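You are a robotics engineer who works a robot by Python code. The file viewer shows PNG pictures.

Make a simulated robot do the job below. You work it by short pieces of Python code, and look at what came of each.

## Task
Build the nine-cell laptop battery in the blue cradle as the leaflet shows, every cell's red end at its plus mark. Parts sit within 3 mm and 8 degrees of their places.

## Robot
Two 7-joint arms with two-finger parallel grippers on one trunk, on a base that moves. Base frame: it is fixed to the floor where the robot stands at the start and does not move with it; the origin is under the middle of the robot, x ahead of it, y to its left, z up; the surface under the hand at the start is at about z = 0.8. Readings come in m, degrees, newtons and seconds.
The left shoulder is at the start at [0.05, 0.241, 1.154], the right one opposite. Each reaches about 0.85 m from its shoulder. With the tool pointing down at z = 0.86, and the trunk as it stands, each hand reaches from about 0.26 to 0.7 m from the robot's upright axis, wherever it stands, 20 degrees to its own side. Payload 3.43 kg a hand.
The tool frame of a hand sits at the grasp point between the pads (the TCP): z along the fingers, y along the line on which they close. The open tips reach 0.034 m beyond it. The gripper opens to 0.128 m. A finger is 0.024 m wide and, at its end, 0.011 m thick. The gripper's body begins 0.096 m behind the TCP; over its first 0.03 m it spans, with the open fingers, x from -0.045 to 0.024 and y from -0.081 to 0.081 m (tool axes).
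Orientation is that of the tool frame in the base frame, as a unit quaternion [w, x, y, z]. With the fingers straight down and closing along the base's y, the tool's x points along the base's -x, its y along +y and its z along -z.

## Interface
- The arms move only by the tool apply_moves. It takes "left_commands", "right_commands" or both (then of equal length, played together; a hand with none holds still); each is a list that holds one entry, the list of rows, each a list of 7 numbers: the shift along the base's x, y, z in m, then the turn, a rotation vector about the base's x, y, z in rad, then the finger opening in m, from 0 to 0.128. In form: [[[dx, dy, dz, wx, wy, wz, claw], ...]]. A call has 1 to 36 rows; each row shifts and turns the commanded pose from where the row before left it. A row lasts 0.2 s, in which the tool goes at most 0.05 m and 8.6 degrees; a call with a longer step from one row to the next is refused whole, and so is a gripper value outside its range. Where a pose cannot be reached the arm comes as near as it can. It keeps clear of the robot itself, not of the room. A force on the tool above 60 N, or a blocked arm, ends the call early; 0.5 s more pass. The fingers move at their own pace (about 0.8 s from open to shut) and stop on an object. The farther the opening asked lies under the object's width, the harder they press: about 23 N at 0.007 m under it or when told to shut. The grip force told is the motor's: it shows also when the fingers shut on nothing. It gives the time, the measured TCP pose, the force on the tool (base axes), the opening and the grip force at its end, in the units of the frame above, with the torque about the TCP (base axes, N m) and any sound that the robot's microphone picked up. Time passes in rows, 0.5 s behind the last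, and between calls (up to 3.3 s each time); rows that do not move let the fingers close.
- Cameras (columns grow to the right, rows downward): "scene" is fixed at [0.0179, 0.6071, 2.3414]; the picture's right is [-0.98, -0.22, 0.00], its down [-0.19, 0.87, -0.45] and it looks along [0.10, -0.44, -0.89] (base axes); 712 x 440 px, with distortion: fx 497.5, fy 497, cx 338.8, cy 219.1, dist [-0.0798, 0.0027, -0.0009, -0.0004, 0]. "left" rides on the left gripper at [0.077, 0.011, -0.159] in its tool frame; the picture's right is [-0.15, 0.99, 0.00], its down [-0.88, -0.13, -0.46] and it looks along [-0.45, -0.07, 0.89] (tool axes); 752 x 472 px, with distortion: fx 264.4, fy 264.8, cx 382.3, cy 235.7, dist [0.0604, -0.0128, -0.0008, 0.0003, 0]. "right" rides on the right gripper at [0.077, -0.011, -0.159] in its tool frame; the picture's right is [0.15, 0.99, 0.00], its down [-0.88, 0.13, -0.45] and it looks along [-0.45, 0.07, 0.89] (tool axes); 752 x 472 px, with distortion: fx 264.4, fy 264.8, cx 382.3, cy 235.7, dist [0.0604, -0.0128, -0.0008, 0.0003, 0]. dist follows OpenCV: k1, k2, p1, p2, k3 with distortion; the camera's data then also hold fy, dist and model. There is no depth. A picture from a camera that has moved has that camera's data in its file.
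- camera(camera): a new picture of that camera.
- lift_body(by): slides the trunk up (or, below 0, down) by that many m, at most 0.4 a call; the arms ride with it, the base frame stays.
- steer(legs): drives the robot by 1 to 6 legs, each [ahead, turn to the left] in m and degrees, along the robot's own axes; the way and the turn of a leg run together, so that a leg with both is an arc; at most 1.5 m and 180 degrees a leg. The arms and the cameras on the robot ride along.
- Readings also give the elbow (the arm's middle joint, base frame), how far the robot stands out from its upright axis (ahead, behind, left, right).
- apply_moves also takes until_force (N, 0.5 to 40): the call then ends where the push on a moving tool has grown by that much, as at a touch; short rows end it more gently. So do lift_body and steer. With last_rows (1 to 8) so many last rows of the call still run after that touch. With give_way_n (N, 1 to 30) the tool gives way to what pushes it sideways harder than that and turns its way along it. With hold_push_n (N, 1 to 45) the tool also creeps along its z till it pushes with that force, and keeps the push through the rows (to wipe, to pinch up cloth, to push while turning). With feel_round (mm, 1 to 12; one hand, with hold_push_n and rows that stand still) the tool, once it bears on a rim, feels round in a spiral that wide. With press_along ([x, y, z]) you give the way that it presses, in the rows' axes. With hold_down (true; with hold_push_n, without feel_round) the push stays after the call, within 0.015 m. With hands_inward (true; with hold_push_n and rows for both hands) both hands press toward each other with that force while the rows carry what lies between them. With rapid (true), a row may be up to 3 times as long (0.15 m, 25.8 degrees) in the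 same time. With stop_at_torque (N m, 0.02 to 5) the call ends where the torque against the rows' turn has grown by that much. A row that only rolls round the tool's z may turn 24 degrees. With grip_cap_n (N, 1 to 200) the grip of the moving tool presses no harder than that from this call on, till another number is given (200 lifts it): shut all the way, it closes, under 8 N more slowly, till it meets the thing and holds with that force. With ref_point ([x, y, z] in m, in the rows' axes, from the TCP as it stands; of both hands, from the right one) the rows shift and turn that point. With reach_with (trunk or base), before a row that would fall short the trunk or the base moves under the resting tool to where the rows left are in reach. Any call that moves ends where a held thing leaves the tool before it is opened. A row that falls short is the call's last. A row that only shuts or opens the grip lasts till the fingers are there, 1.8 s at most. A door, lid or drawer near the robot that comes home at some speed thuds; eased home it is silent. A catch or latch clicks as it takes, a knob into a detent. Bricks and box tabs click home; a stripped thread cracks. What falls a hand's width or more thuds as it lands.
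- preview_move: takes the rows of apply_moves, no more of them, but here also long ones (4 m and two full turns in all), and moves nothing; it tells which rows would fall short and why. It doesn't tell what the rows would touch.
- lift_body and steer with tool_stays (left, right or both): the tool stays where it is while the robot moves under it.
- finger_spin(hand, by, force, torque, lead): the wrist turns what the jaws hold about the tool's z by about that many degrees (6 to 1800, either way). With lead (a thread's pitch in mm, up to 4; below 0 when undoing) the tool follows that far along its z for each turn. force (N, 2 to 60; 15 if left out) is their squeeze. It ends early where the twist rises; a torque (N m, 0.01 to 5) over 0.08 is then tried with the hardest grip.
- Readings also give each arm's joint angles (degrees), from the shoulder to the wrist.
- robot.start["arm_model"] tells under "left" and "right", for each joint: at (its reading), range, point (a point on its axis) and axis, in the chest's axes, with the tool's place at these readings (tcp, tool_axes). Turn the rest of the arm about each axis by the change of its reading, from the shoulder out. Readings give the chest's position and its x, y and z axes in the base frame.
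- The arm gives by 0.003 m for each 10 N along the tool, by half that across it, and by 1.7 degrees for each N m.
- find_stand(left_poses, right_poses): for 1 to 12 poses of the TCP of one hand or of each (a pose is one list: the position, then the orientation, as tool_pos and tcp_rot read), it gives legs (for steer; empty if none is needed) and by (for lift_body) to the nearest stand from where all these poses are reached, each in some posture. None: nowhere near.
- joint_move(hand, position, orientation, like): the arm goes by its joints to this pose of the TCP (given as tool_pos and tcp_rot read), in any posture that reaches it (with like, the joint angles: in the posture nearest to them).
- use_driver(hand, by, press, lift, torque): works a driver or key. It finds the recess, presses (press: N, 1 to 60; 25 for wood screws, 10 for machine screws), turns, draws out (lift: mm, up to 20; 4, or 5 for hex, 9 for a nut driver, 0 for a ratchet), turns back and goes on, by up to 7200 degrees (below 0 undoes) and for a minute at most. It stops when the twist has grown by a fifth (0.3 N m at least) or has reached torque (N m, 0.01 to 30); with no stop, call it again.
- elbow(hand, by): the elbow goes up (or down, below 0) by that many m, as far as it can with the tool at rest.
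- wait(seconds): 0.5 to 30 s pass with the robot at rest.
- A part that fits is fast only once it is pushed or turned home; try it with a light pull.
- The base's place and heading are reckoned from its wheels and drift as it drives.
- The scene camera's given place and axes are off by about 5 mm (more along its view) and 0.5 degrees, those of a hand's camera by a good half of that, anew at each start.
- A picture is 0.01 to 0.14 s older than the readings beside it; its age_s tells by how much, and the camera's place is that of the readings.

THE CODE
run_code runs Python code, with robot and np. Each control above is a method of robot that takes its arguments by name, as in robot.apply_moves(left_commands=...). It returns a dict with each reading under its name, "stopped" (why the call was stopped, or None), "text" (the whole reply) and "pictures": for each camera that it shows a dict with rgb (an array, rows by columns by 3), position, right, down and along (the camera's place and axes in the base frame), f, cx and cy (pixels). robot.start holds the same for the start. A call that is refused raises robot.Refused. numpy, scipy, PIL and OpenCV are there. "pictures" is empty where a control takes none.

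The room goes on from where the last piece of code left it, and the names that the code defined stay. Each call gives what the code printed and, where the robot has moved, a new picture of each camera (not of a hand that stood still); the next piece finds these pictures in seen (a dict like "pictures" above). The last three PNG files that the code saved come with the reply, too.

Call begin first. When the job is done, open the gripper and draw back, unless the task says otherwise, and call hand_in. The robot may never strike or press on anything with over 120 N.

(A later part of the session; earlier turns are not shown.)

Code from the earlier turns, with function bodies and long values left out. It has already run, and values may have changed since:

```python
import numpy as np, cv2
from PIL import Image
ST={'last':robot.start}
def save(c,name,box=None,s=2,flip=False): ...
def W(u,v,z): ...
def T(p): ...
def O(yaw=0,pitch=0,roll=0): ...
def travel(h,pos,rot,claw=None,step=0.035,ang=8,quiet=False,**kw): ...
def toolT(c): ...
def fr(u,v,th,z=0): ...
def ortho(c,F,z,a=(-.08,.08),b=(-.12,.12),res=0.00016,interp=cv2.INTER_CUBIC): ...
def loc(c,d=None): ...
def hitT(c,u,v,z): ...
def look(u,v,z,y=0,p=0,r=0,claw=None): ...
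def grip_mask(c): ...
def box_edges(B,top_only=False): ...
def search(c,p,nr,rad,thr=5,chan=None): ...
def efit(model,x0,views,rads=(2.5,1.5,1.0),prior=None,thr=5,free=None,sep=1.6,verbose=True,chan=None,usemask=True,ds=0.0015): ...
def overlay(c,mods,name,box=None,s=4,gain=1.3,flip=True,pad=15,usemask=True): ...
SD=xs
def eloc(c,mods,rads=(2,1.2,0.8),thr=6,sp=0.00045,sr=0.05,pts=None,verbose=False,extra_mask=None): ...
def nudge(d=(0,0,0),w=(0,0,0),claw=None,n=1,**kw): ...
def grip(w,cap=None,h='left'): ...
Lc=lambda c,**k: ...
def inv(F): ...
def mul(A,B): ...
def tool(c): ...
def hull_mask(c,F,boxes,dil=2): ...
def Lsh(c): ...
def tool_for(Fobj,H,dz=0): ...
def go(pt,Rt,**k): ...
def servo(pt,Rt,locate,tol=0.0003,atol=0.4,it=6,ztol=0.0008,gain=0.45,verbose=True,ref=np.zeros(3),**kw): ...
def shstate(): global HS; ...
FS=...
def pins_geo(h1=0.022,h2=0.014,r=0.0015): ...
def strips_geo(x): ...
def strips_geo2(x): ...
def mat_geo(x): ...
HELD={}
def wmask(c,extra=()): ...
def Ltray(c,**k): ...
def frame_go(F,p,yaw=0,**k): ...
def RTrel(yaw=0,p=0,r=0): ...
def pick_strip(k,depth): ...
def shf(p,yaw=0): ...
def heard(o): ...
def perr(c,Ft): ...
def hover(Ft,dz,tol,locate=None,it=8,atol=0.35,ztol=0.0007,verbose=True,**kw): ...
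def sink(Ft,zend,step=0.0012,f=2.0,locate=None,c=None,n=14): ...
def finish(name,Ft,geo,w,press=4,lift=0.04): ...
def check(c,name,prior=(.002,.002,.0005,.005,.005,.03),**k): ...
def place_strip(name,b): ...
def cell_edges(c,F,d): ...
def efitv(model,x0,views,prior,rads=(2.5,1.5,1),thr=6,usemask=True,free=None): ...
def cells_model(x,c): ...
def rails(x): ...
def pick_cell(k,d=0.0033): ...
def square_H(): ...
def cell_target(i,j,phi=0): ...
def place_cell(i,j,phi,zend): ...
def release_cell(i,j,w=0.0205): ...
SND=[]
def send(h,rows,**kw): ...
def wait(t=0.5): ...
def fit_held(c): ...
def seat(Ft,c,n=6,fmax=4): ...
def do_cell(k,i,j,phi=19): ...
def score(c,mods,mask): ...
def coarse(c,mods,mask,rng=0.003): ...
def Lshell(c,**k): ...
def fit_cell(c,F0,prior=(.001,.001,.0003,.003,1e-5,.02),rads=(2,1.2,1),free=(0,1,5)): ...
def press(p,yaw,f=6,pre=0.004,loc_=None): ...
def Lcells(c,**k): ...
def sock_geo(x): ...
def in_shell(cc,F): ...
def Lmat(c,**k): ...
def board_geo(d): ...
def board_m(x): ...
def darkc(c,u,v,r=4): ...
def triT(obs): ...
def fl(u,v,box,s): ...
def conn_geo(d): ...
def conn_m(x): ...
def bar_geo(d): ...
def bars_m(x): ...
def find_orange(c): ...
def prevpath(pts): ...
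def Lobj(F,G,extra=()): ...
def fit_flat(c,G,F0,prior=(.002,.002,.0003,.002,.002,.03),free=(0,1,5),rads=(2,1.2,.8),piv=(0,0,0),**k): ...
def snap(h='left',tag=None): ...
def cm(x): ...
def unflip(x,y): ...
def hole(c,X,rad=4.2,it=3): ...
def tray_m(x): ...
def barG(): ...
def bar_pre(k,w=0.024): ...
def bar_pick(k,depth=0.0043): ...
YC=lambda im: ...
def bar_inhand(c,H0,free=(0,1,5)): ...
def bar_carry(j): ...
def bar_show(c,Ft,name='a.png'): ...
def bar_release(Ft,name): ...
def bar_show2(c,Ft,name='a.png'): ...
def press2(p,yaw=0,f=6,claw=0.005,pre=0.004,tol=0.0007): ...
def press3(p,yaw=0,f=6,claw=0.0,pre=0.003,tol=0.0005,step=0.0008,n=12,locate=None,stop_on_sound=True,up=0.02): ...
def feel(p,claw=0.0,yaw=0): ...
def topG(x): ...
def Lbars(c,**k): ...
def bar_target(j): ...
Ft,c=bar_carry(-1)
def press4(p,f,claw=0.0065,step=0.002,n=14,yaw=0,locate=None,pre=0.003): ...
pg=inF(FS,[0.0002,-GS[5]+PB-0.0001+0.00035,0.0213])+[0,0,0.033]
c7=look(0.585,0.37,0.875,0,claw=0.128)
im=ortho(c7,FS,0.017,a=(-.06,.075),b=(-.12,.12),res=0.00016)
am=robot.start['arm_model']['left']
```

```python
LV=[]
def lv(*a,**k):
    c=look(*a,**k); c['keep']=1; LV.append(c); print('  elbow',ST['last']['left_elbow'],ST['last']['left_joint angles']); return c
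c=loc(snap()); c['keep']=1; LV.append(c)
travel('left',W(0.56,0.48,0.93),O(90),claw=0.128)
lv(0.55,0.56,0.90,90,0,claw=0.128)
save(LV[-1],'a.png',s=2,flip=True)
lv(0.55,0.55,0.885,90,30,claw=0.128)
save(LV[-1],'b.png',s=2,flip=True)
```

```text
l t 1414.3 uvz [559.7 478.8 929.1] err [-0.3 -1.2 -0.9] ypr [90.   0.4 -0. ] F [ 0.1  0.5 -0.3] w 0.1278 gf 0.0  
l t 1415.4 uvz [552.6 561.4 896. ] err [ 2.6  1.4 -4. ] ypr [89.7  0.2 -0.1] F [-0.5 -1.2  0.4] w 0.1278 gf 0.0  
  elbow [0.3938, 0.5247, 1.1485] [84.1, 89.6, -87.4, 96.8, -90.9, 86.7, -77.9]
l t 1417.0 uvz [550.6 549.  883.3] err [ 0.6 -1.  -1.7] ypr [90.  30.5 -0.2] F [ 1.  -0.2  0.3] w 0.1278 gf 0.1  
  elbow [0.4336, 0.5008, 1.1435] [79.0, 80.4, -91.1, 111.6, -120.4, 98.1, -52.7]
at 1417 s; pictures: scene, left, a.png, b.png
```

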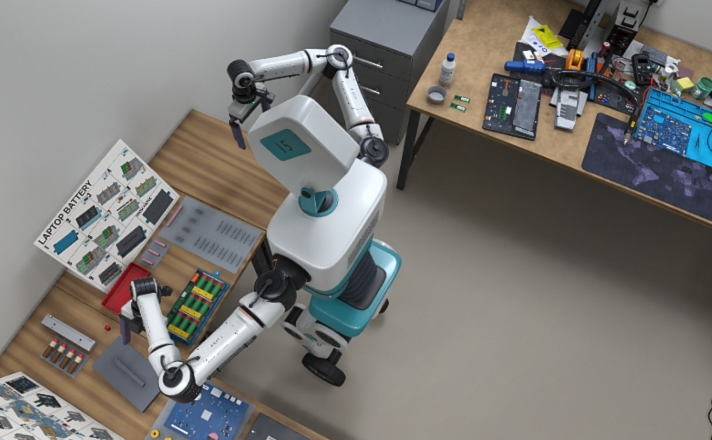

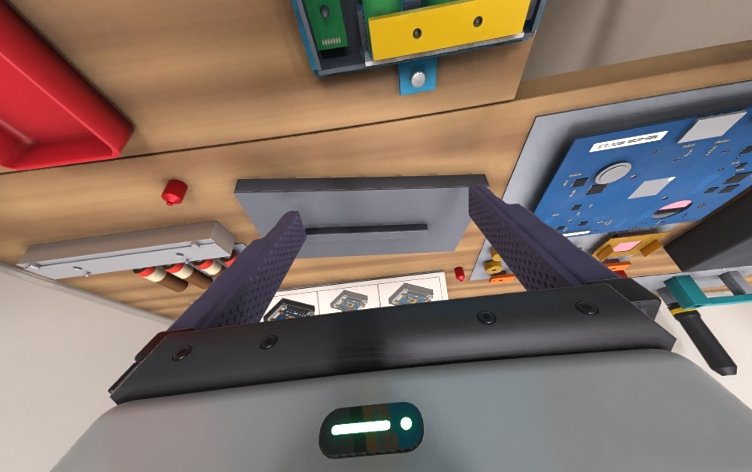

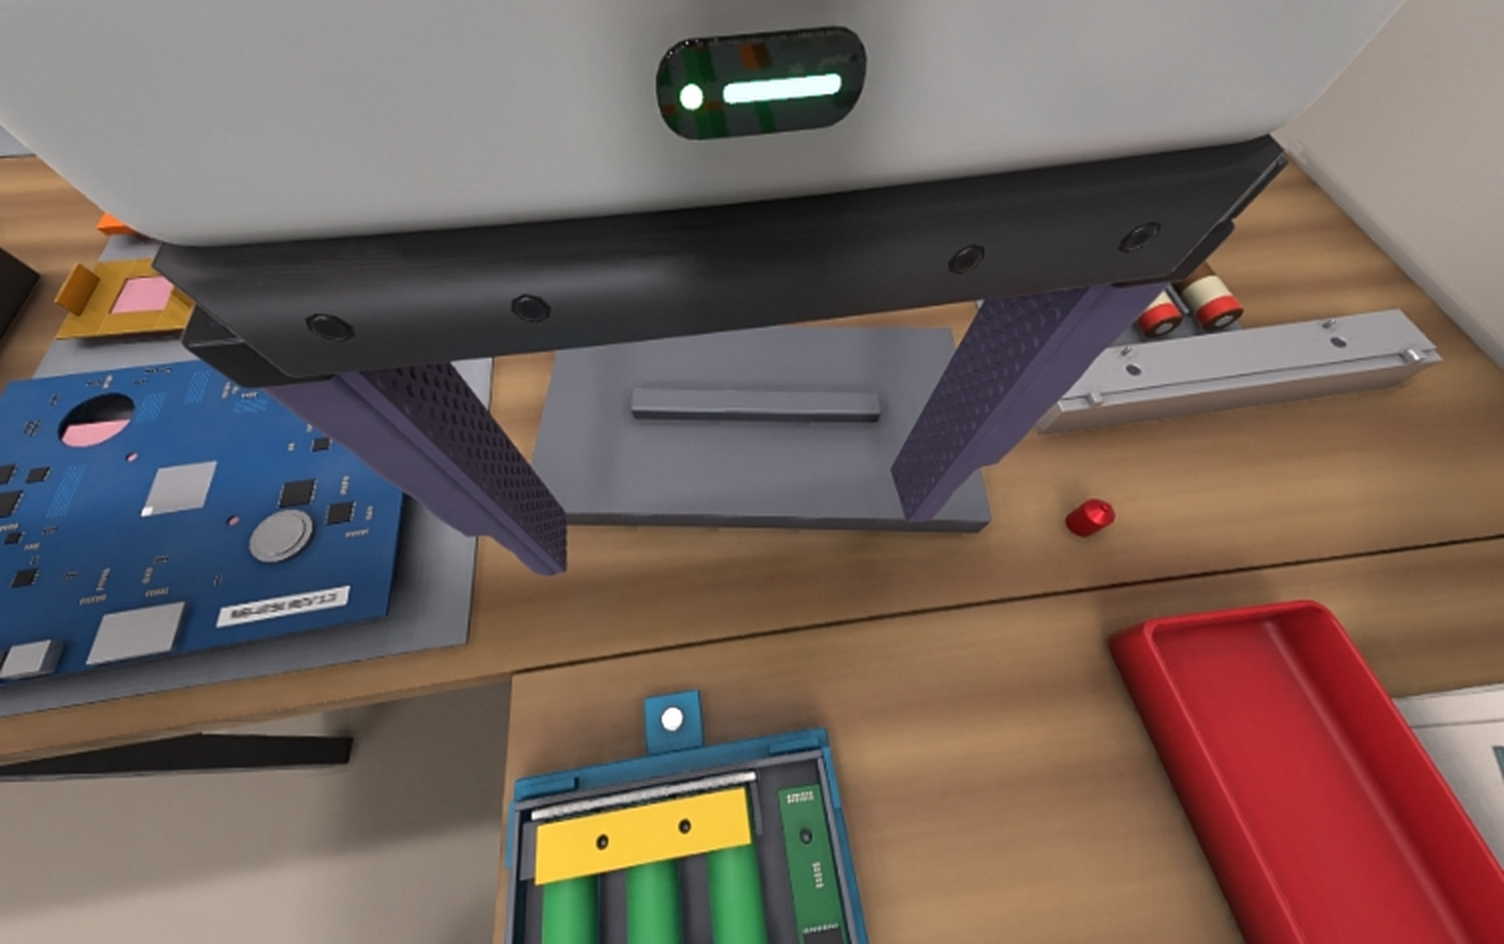

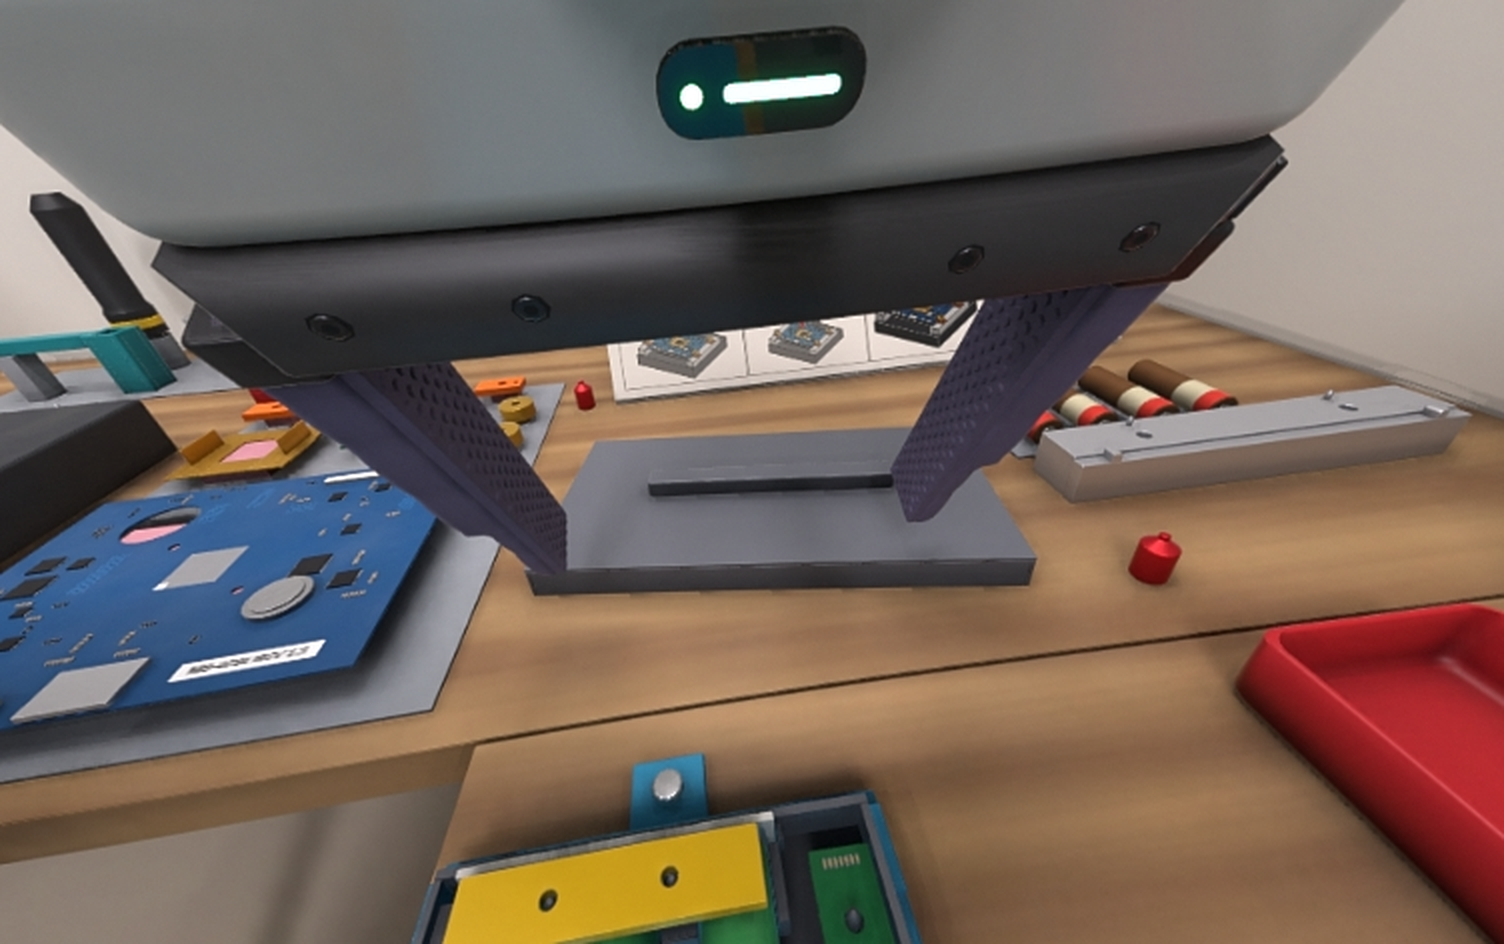

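```python
travel('left',W(0.55,0.58,0.92),O(90),claw=0.128)
lv(0.55,0.66,0.91,85,0,claw=0.128); save(LV[-1],'a.png',s=2,flip=True)
lv(0.54,0.63,0.91,130,0,claw=0.128)
lv(0.50,0.63,0.92,172,0,claw=0.128); save(LV[-1],'b.png',s=2,flip=True)
lv(0.55,0.635,0.885,172,0,claw=0.128)
```

```text
l t 1418.7 uvz [550.7 579.4 919.2] err [ 0.7 -0.6 -0.8] ypr [89.8  0.6 -0.2] F [-0.1  1.  -0.3] w 0.1278 gf 0.1  
l t 1419.9 uvz [553.2 661.4 909. ] err [ 3.2  1.4 -1. ] ypr [85.1  0.3 -0.2] F [-0.3 -0.1  0.6] w 0.1278 gf 0.1  
  elbow [0.3901, 0.5247, 1.1558] [80.5, 89.5, -82.5, 77.3, -90.0, 87.7, -102.1]
l t 1421.9 uvz [540.8 630.5 909.8] err [ 0.8  0.5 -0.2] ypr [130.    0.5  -0.1] F [ 1.  -0.3  0.6] w 0.1278 gf 0.0  
  elbow [0.3822, 0.5305, 1.158] [78.1, 91.8, -80.7, 86.1, -89.8, 87.7, -50.8]
l t 1424.1 uvz [501.6 630.1 917.8] err [ 1.6  0.1 -2.2] ypr [172.4   0.6  -0.1] F [ 0.2  0.1 -0.1] w 0.1278 gf 0.1  
  elbow [0.3435, 0.5393, 1.1638] [76.9, 99.4, -79.1, 93.8, -88.2, 88.5, -8.3]
l t 1425.3 uvz [550.4 635.6 881.4] err [ 0.4  0.6 -3.6] ypr [172.    0.4  -0. ] F [ 0.  -0.6  0.4] w 0.1278 gf 0.0  
  elbow [0.3893, 0.5255, 1.1516] [74.1, 90.0, -80.5, 83.1, -89.4, 83.9, -9.9]
at 1426 s; pictures: scene, left, a.png, b.png
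```

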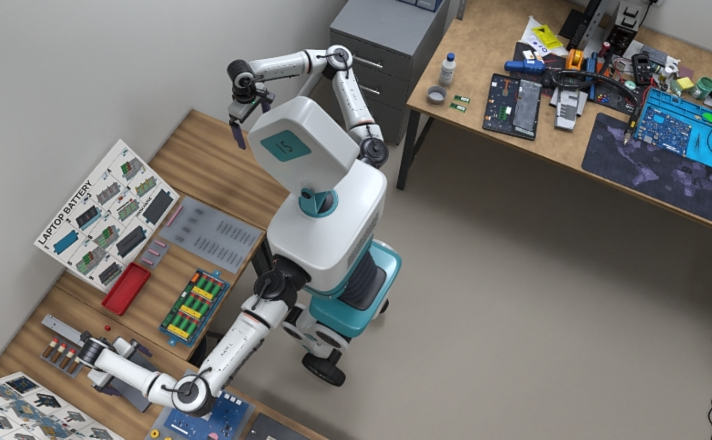

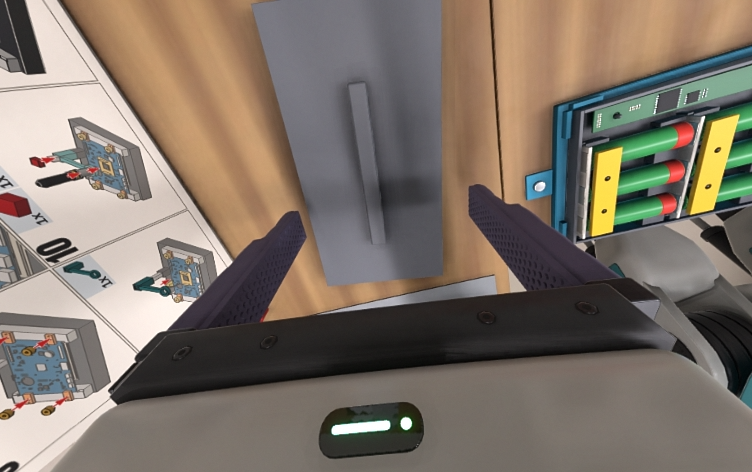

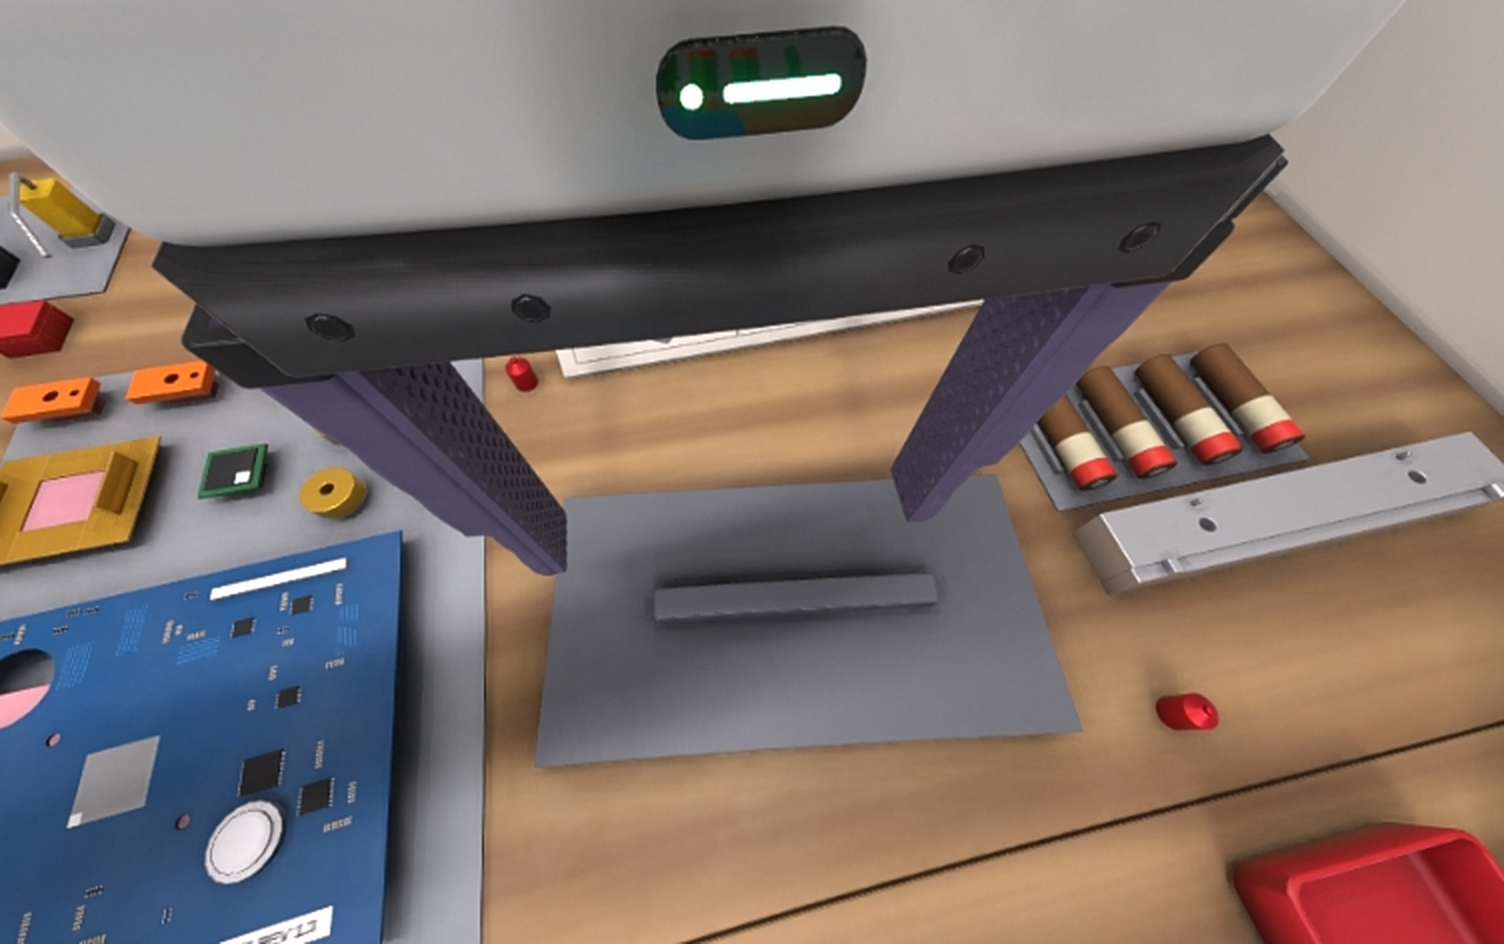

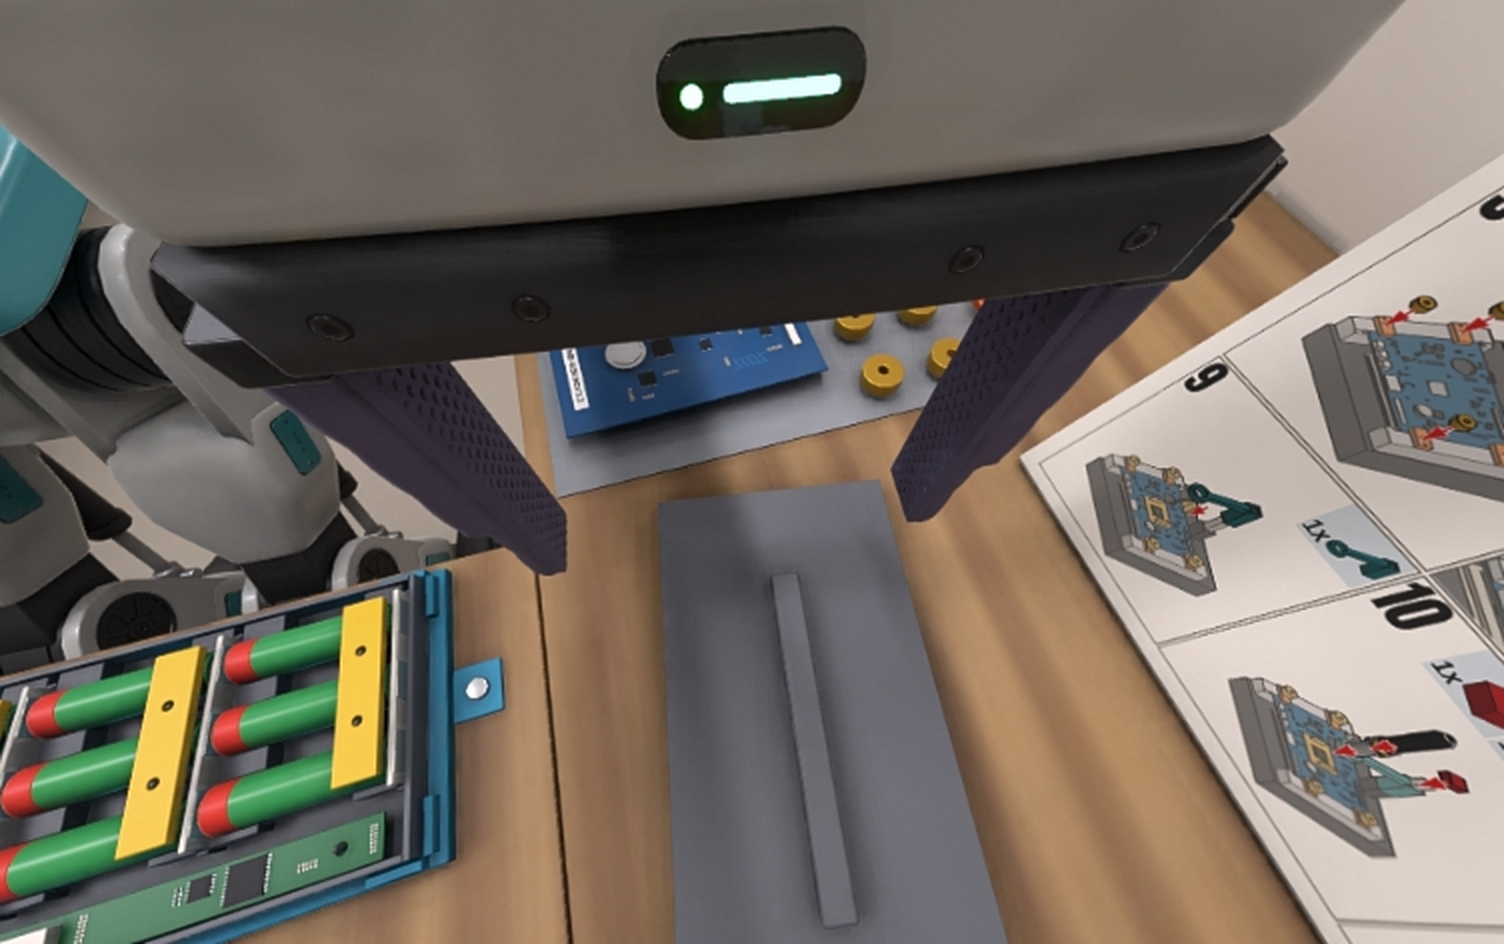

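```python
for i,cc in enumerate(LV):
    loc(cc)
    if i in(0,1,2,5,6):
        try: Lshell(cc,verbose=True)
        except Exception as e: print(i,e); loc(cc)
uf=lambda X,Y:(751.5-X/2,471.5-Y/2)
P=triT([(LV[3],*uf(1081,731)),(LV[2],*uf(1036,557)),(LV[1],*uf(991,520))]); print(P)
Pb=triT([(LV[2],*uf(1030,584)),(LV[1],*uf(983,531))]); print(Pb)
Pr=triT([(LV[3],*uf(657,620)),(LV[2],*uf(649,485)),(LV[1],*uf(632,410))]); print(Pr)
Q=np.array([hitT(LV[3],*uf(*q),P[2]) for q in[(538,767),(1081,731),(1000,476),(567,497)]]); print(Q, np.linalg.norm(Q-np.roll(Q,1,0),axis=1))
Qr=np.array([hitT(LV[3],*uf(*q),Pr[2]) for q in[(657,620),(937,603),(935,575),(655,590)]]); print(Qr, np.linalg.norm(Qr-np.roll(Qr,1,0),axis=1))
```

```text
loc n 1207 med 0.19 d [ 0.96 -0.19 -0.42] [-0.   -0.06 -0.  ] tcp [560.05 420.43 928.53] ypr [ 0.18  0.49 -0.07]
loc n 357 med 0.2 d [ 1.39 -0.5   0.19] [-0.   -0.02  0.03] tcp [553.41 560.55 896.12] ypr [89.88  0.41 -0.06]
code23:44: RuntimeWarning: invalid value encountered in cast
  pi=np.clip(np.round(p).astype(int),0,[751,471]); ok&=grip_mask(c)[pi[:,1],pi[:,0]]==0
loc n 166 med 0.2 d [ 0.63 -0.3  -0.19] [ 0.01 -0.02  0.03] tcp [551.4  550.84 882.66] ypr [89.94 30.48  0.06]
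loc n 810 med 0.19 d [ 0.8  -0.4   0.01] [ 0.03 -0.03  0.02] tcp [501.85 628.57 917.48] ypr [172.08   0.66  -0.09]
loc n 726 med 0.2 d [ 0.95 -1.58  0.05] [ 0.   -0.    0.03] tcp [549.86 633.38 882.13] ypr [172.05   0.31  -0.19]
[0.67583561 0.5604652  0.81680209]
[0.67810316 0.56074599 0.80071448]
[0.51189288 0.64272407 0.82636649]
[[0.4550553  0.59914849 0.81680209]
 [0.6753135  0.56059902 0.81680209]
 [0.69799071 0.67661807 0.81680209]
 [0.47599831 0.71730837 0.81680209]] [0.12000153 0.22360621 0.11821453 0.22569077]
[[0.51176954 0.64254045 0.82636649]
 [0.63557822 0.6209115  0.82636649]
 [0.63991304 0.63301596 0.82636649]
 [0.51302731 0.65597205 0.82636649]] [0.01349037 0.12568373 0.01285724 0.12894561]
at 1426 s; pictures: none, as the robot has not moved
```

```python
def lid_geo(d):
    hl,hw,h,rl,rw,rh,ro,rv=d
    B=(-hl,hl,-hw,hw,-h,0); Rb=(ro-rl,ro+rl,rv-rw,rv+rw,0,rh)
    return box_edges(B)+box_edges(Rb),[B,Rb]
def lid_m(x): return (fr(x[0],x[1],x[2],x[3]),*lid_geo(x[4:]))
xl0=[0.576,0.6385,-0.175,0.8165,0.112,0.059,0.0155,0.063,0.006,0.0095,0,0]
def ref_view(cc,mod):
    loc(cc,cc.get('d')); 
xl,sd=efit(lid_m,xl0,LV,rads=(3,2,1.2),prior=[.003,.003,.03,.002,.002,.002,.002,.003,.002,.002,.002,.002],thr=3)
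print((xl*1e3).round(2)); print((sd*1e3).round(2))
for it in range(2):
    for i in(3,4): eloc(LV[i],[lid_m(xl)],thr=3,verbose=True)
    xl,sd=efit(lid_m,xl,LV,rads=(1.2,0.8),prior=[.003,.003,.03,.002,.002,.002,.002,.003,.002,.002,.002,.002],thr=3)
    print((xl*1e3).round(2))
overlay(LV[2],[lid_m(xl)],'a.png',s=6,gain=1.5); overlay(LV[0],[lid_m(xl)],'b.png',s=6,gain=1.5); overlay(LV[6],[lid_m(xl)],'m.png',s=6,gain=1.5)
```

```text
n 3655 med px 0.211
[ 575.43  638.55 -175.54  817.48  112.61   59.89   16.66   63.86    5.91    8.92   -0.12   -0.2 ]
[0.03 0.02 0.2  0.04 0.03 0.01 0.05 0.06 0.02 0.06 0.07 0.03]
loc n 371 med 0.24 d [ 0.2  -0.09  0.38] [ 0.01  0.01 -0.01] tcp [552.46 661.57 909.32] ypr [85.13  0.34 -0.23]
loc n 354 med 0.16 d [ 1.53 -0.33 -0.51] [-0.03 -0.03 -0.  ] tcp [542.51 629.91 908.55] ypr [129.97   0.39  -0.05]
n 3502 med px 0.158
[ 575.47  638.53 -175.43  817.43  112.67   59.89   16.61   63.82    5.99    9.06   -0.16   -0.32]
loc n 396 med 0.21 d [ 0.23 -0.11  0.43] [ 0.01  0.01 -0.01] tcp [552.49 661.56 909.38] ypr [85.13  0.33 -0.23]
loc n 360 med 0.14 d [ 1.55 -0.52 -0.39] [-0.03 -0.04 -0.  ] tcp [542.53 629.72 908.66] ypr [129.97   0.39  -0.06]
n 3538 med px 0.148
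[ 575.5   638.51 -175.32  817.46  112.69   59.89   16.62   63.79    6.05    9.14   -0.14   -0.37]
at 1426 s; pictures: a.png, b.png, m.png
```

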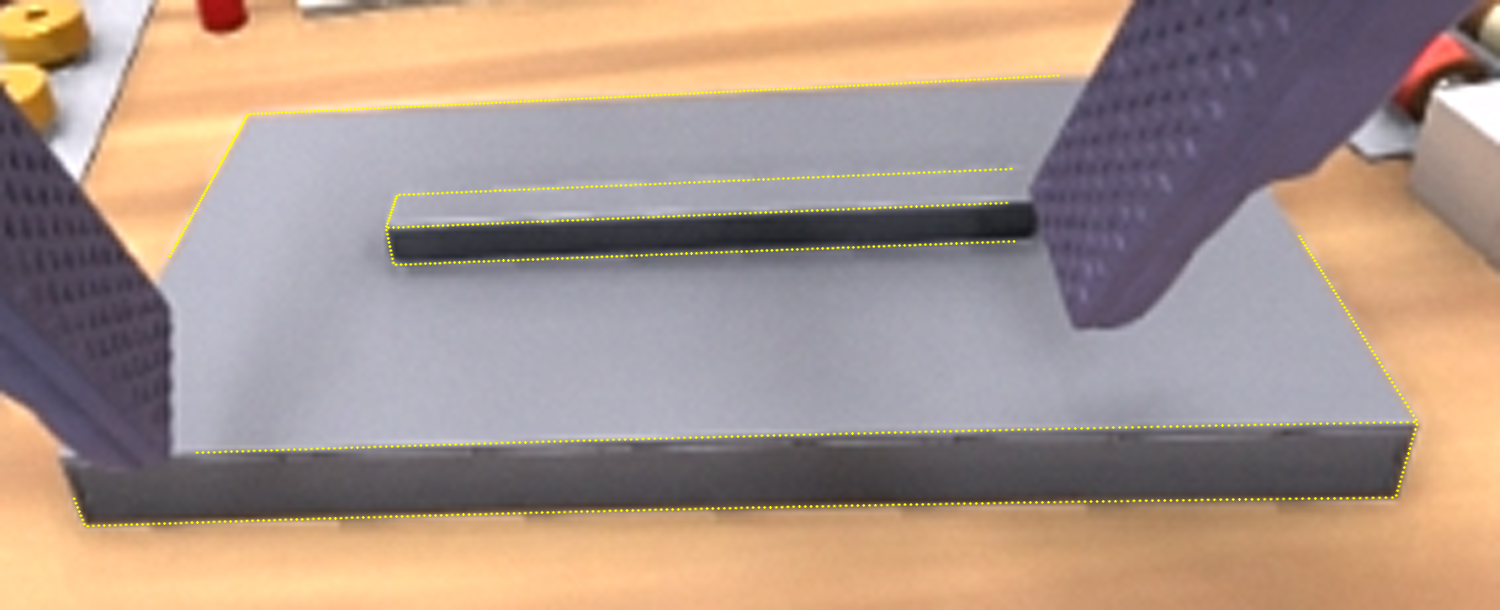

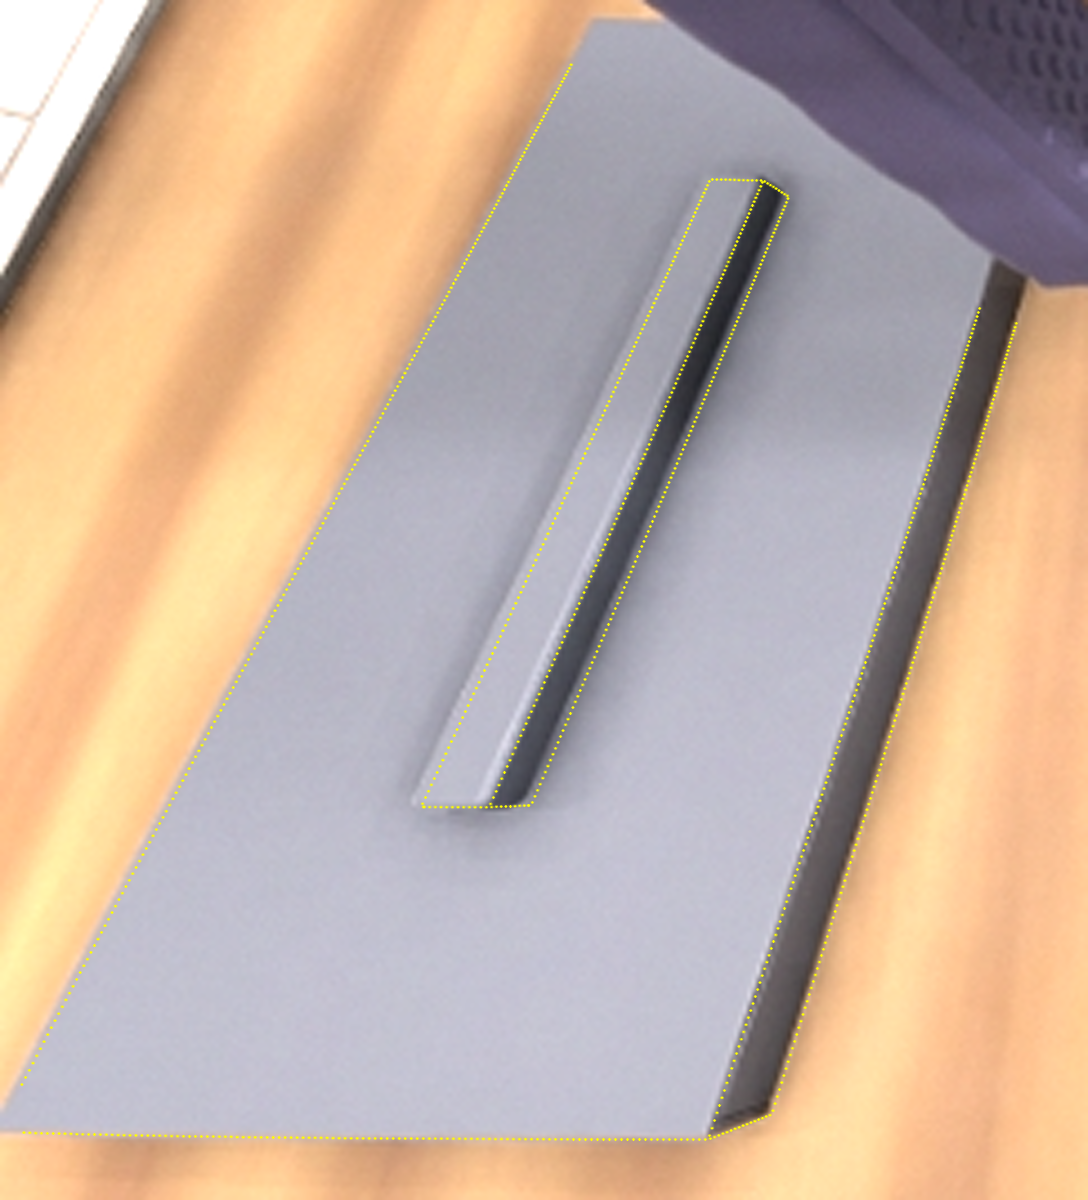

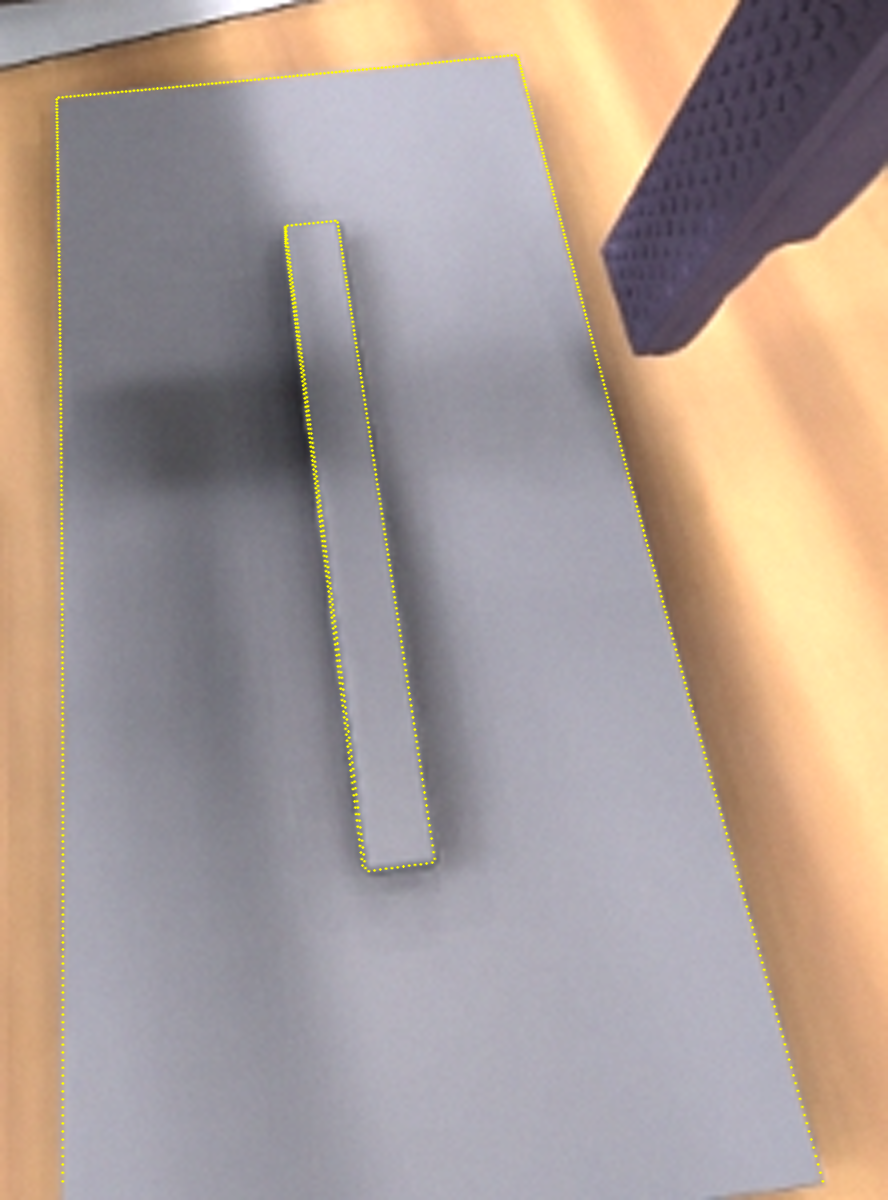

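```python
LG=lid_geo([xl[4],xl[5],xl[6],xl[7],xl[8],xl[9],0,0]); FL=fr(xl[0],xl[1],xl[2],xl[3])
AC=(SD[0]+SD[1])/2; print(AC,SD)
FLt=shf([AC,0,0.0245],-90)
travel('left',W(0.55,0.60,0.92),O(150),claw=0.0125)
travel('left',W(0.52,0.37,0.90),O(90),claw=0.0125)
RV=[]
for dz in(0.012,0.005):
    pg=FLt[0]+[0,0,0.0345+dz]; Rg=FS[1]@RTrel(90)
    go(pg,Rg,claw=0.0125)
    c=servo(pg,Rg,Lshell,tol=0.001,ztol=0.001,it=3); c['keep']=1; RV.append(c); print(c['d'][:3]*1e3,np.degrees(c['d'][3:]))
m=hull_mask(c,(FLt[0]+[0,0,0.005],FLt[1]),LG[1],2)
im=c['rgb'].copy(); im[m>0]=im[m>0]//2+[0,0,60]
Image.fromarray(im[::-1,::-1]).resize((1504,944),Image.LANCZOS).save('a.png')
```

```text
0.008933243359226697 [-0.04810833  0.06597482  0.10983812  0.0021099   0.01155411 -0.00215927  0.00873593  0.01685809  0.03298038  0.00964886  0.01818562  0.04989345  0.05954642
 -0.03969952  0.0893468   0.00772245  0.00260207]
l t 1427.0 uvz [551.5 598.7 920.1] err [ 1.5 -1.3  0.1] ypr [150.1   0.3  -0.2] F [ 0.6 -0.7  0.6] w 0.1122 gf 0.1  
l t 1429.7 uvz [522.8 370.3 898.2] err [ 2.8  0.3 -1.8] ypr [89.8  0.4 -0. ] F [0.1 0.1 0.3] w 0.0558 gf 0.1  
l t 1430.8 uvz [518.1 369.7 880.2] err [ 2.7  0.5 -2.2] ypr [89.3  0.6 -0. ] F [ 0.4 -0.8 -0.4] w 0.0335 gf 0.1  
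 servo 2 [0.84 0.06 0.62] [ 0.02  0.21 -0.06] True
[0.25774918 1.1350716  0.33840443] [ 0.02903003 -0.02579305 -0.05318331]
l t 1433.4 uvz [517.8 369.6 872.4] err [ 2.5  0.3 -3. ] ypr [89.3  0.6  0.1] F [ 1.1  0.2 -0.6] w 0.0119 gf 0.0  
 servo 2 [-0.4  -0.34 -0.21] [-0.18  0.22 -0.05] True
[-0.03617292  0.02974532 -0.48053346] [ 0.00529153 -0.01901869 -0.06234651]
at 1435 s; pictures: scene, left, a.png
```

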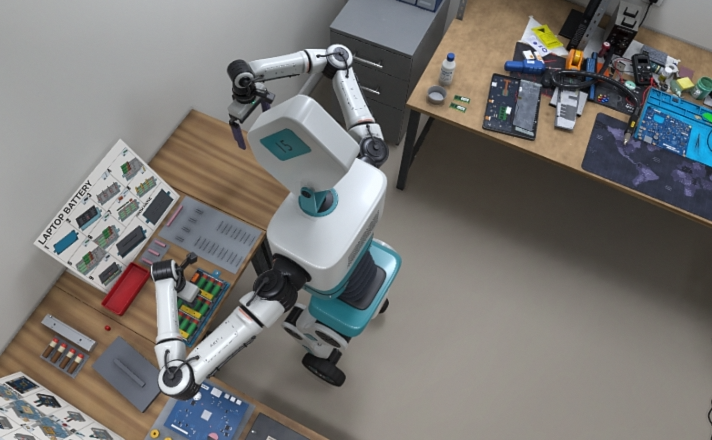

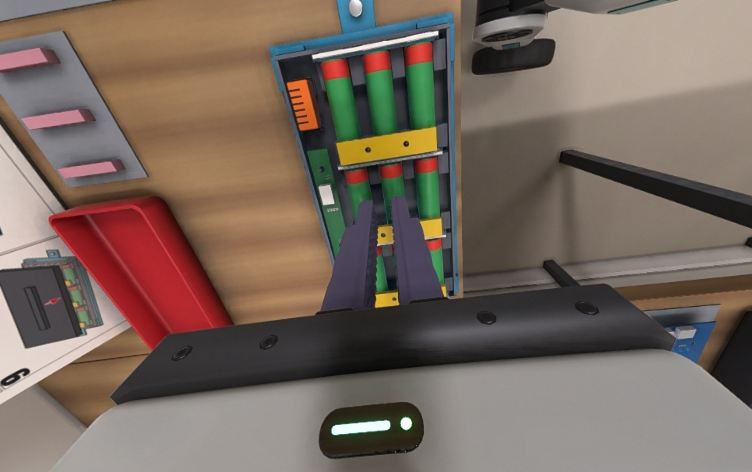

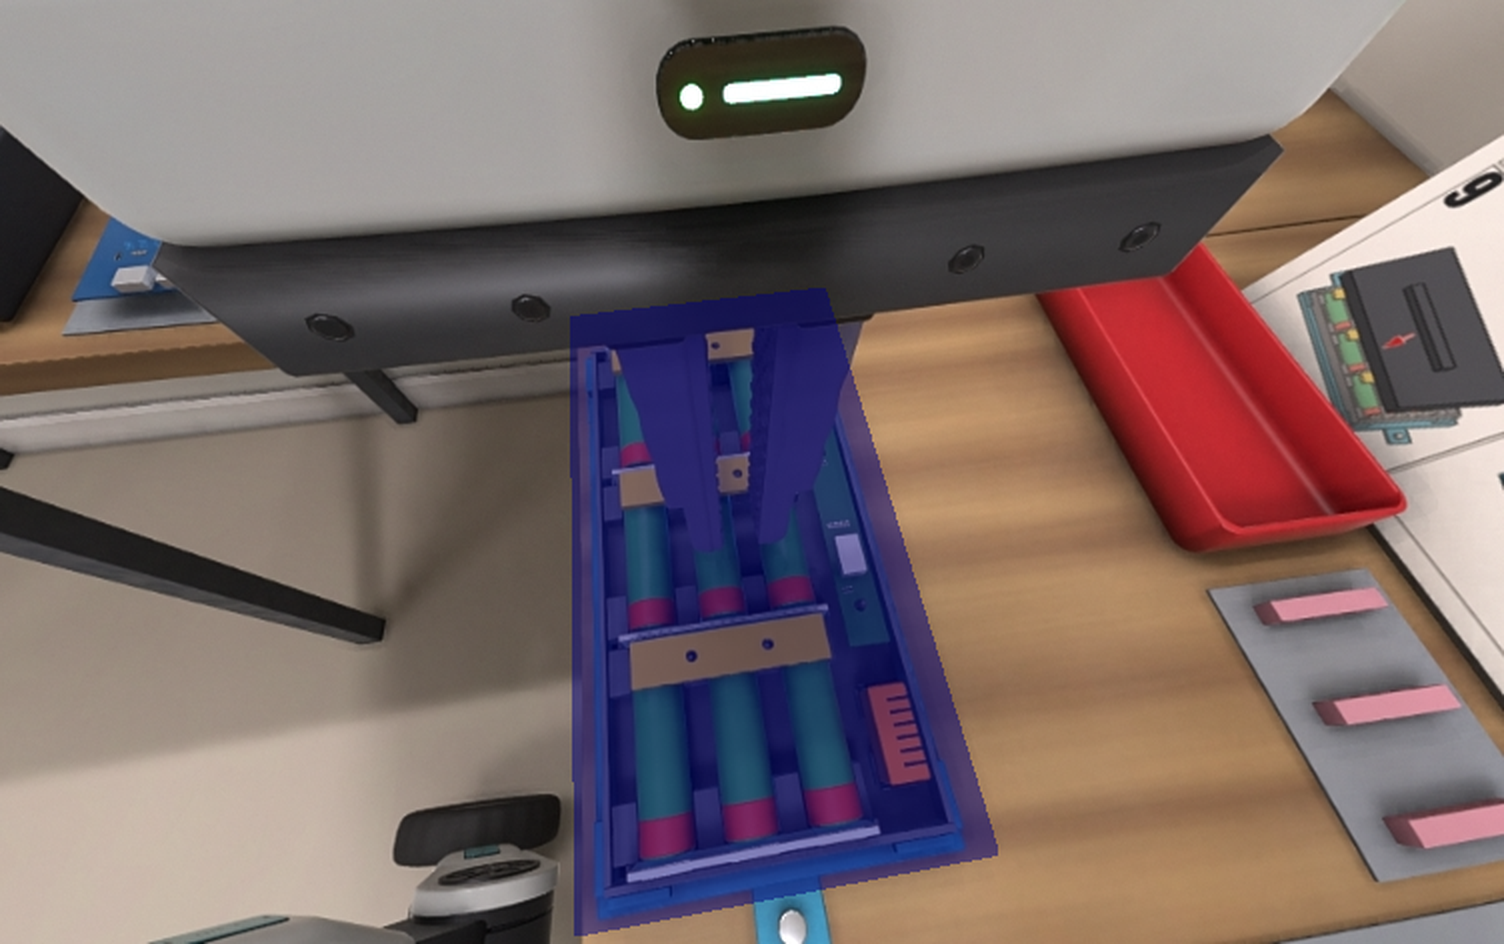

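```python
def ref_edges(c,regions,mask):
    g=cv2.GaussianBlur(c['rgb'].astype(np.float32),(0,0),0.9); gx=cv2.Sobel(g,cv2.CV_32F,1,0)/8; gy=cv2.Sobel(g,cv2.CV_32F,0,1)/8
    ed=cv2.Canny(cv2.GaussianBlur(c['rgb'],(0,0),0.9),50,90)>0; E=[]
    J=lambda a:cv2.GaussianBlur(a.sum(-1),(0,0),1.5); jxx,jxy,jyy=J(gx*gx),J(gx*gy),J(gy*gy)
    ang=0.5*np.arctan2(2*jxy,jxx-jyy); coh=np.hypot(jxx-jyy,2*jxy)/(jxx+jyy+1e-6)
    for (x0,y0,x1,y1),z,stp in regions:
        yy,xx=np.nonzero(ed[y0:y1,x0:x1]); yy+=y0; xx+=x0
        k=(mask[yy,xx]==0)&(grip_mask(c)[yy,xx]==0)&(coh[yy,xx]>0.8)&(xx>5)&(yy>4); yy,xx=yy[k][::stp],xx[k][::stp]
        p=np.c_[xx,yy].astype(float); nr=np.c_[np.cos(ang[yy,xx]),np.sin(ang[yy,xx])]
        s_,gm,ok=search(c,p,nr,1.0,8); p=(p+nr*s_[:,None])[ok]; nr=nr[ok]
        for q,n in zip(p,nr):
            t=np.array([-n[1],n[0]])*0.5; E.append((tuple(hitT(c,*(q-t),z)),tuple(hitT(c,*(q+t),z))))
    return (fr(0,0,0),E,[])
mk=hull_mask(RV[1],(FLt[0]+[0,0,0.008],FLt[1]),LG[1],4)
REF=ref_edges(RV[1],[((330,0,385,40),0.808,1),((0,15,150,190),0.804,3),((0,0,160,15),0.802,3),((45,192,240,330),0.822,5),((660,300,752,370),0.804,3)],mk)
print(len(REF[1]))
def Lref(c,**k):
    loc(c); m=np.zeros((472,752),np.uint8)
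    if HELD: m|=hull_mask(c,mul(toolT(c),HELD['H']),HELD['B'],4)
    c.pop('d',None); coarse(c,[REF],m,rng=0.002)
    return eloc(c,[REF],extra_mask=m,rads=(1.5,1.0,0.8),**k)
for r_ in RV:
    cc=dict(r_); Lref(cc,verbose=True); print('   vs shell',(r_['pt']*1e3).round(2),((cc['pt']-r_['pt'])*1e3).round(2))
overlay(RV[0],[REF],'a.png',box=(0,0,752,472),s=2)
```

```text
977
loc n 831 med 0.19 d [0.24 1.07 0.57] [ 0.16 -0.05 -0.07] tcp [514.47 369.13 882.05] ypr [89.32  0.19 -0.17]
   vs shell [514.49 369.2  881.82] [-0.02 -0.07  0.23]
loc n 888 med 0.0 d [-0.03  0.02 -0.47] [ 0.   -0.02 -0.06] tcp [515.73 369.58 875.66] ypr [89.33  0.26 -0.15]
   vs shell [515.73 369.59 875.65] [ 0.   -0.01  0.01]
at 1435 s; pictures: a.png
```

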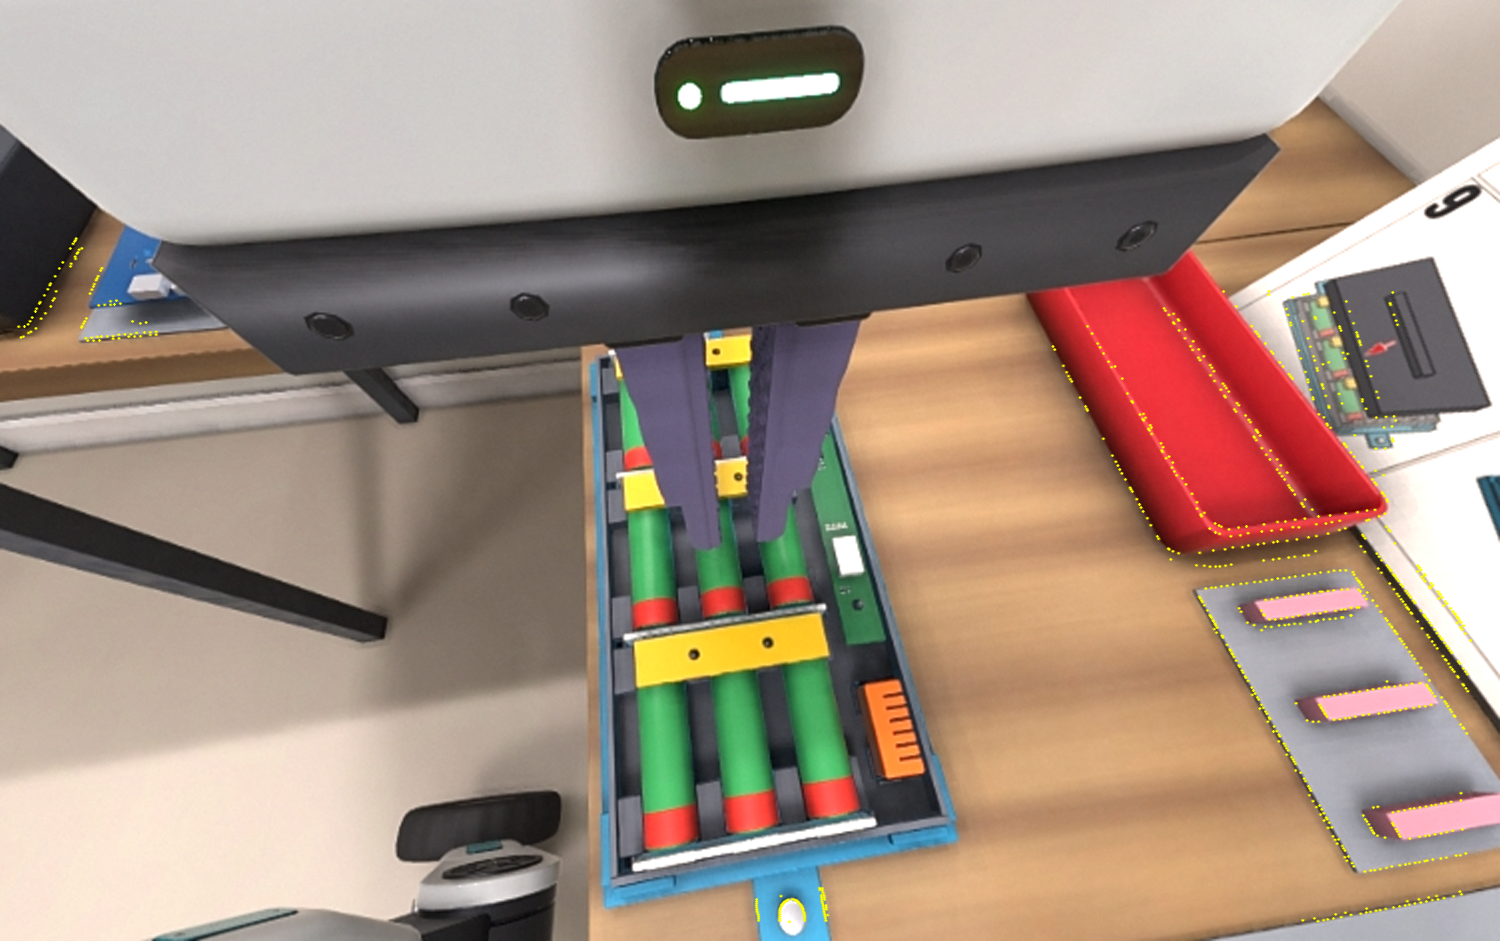

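```python
def Llid(c,**k):
    loc(c); m=np.zeros((472,752),np.uint8); c.pop('d',None); coarse(c,[(FL,*LG)],m)
    return eloc(c,[(FL,*LG)],rads=(1.5,1.0,0.8),thr=4,**k)
nudge([0,0,0.035],n=2)
travel('left',W(0.55,0.55,0.915),O(140),claw=0.03)
Rg=FL[1]@RTrel(180); pg=FL[0]+[0,0,0.033]
go(pg+[0,0,0.045],Rg,claw=0.03); go(pg+[0,0,0.02],Rg,claw=0.03)
c=servo(pg+[0,0,0.014],Rg,Llid,tol=0.0008,ztol=0.001,it=6); print(c['d'][:3]*1e3)
overlay(c,[(FL,*LG)],'a.png',s=4,gain=1.5)
```

```text
l t 1437.6 uvz [550.1 550.1 914.5] err [ 0.1  0.1 -0.5] ypr [140.2   0.5   0. ] F [ 0.7 -0.2  0.2] w 0.0301 gf 0.0  
l t 1438.9 uvz [574.8 639.  893.8] err [-0.7  0.5 -1.7] ypr [170.    0.5  -0. ] F [-0.2  0.5  0.9] w 0.0301 gf 0.0  
l t 1439.6 uvz [574.9 638.4 869.5] err [-0.6 -0.1 -1. ] ypr [170.    0.6   0.1] F [-0.4 -0.1 -1. ] w 0.0301 gf 0.1  
 servo 5 [-0.3  -0.06 -0.11] [-0.39 -0.03  0.01] True
[ 0.49842559 -0.39587868 -0.28808493]
at 1444 s; pictures: scene, left, a.png
```

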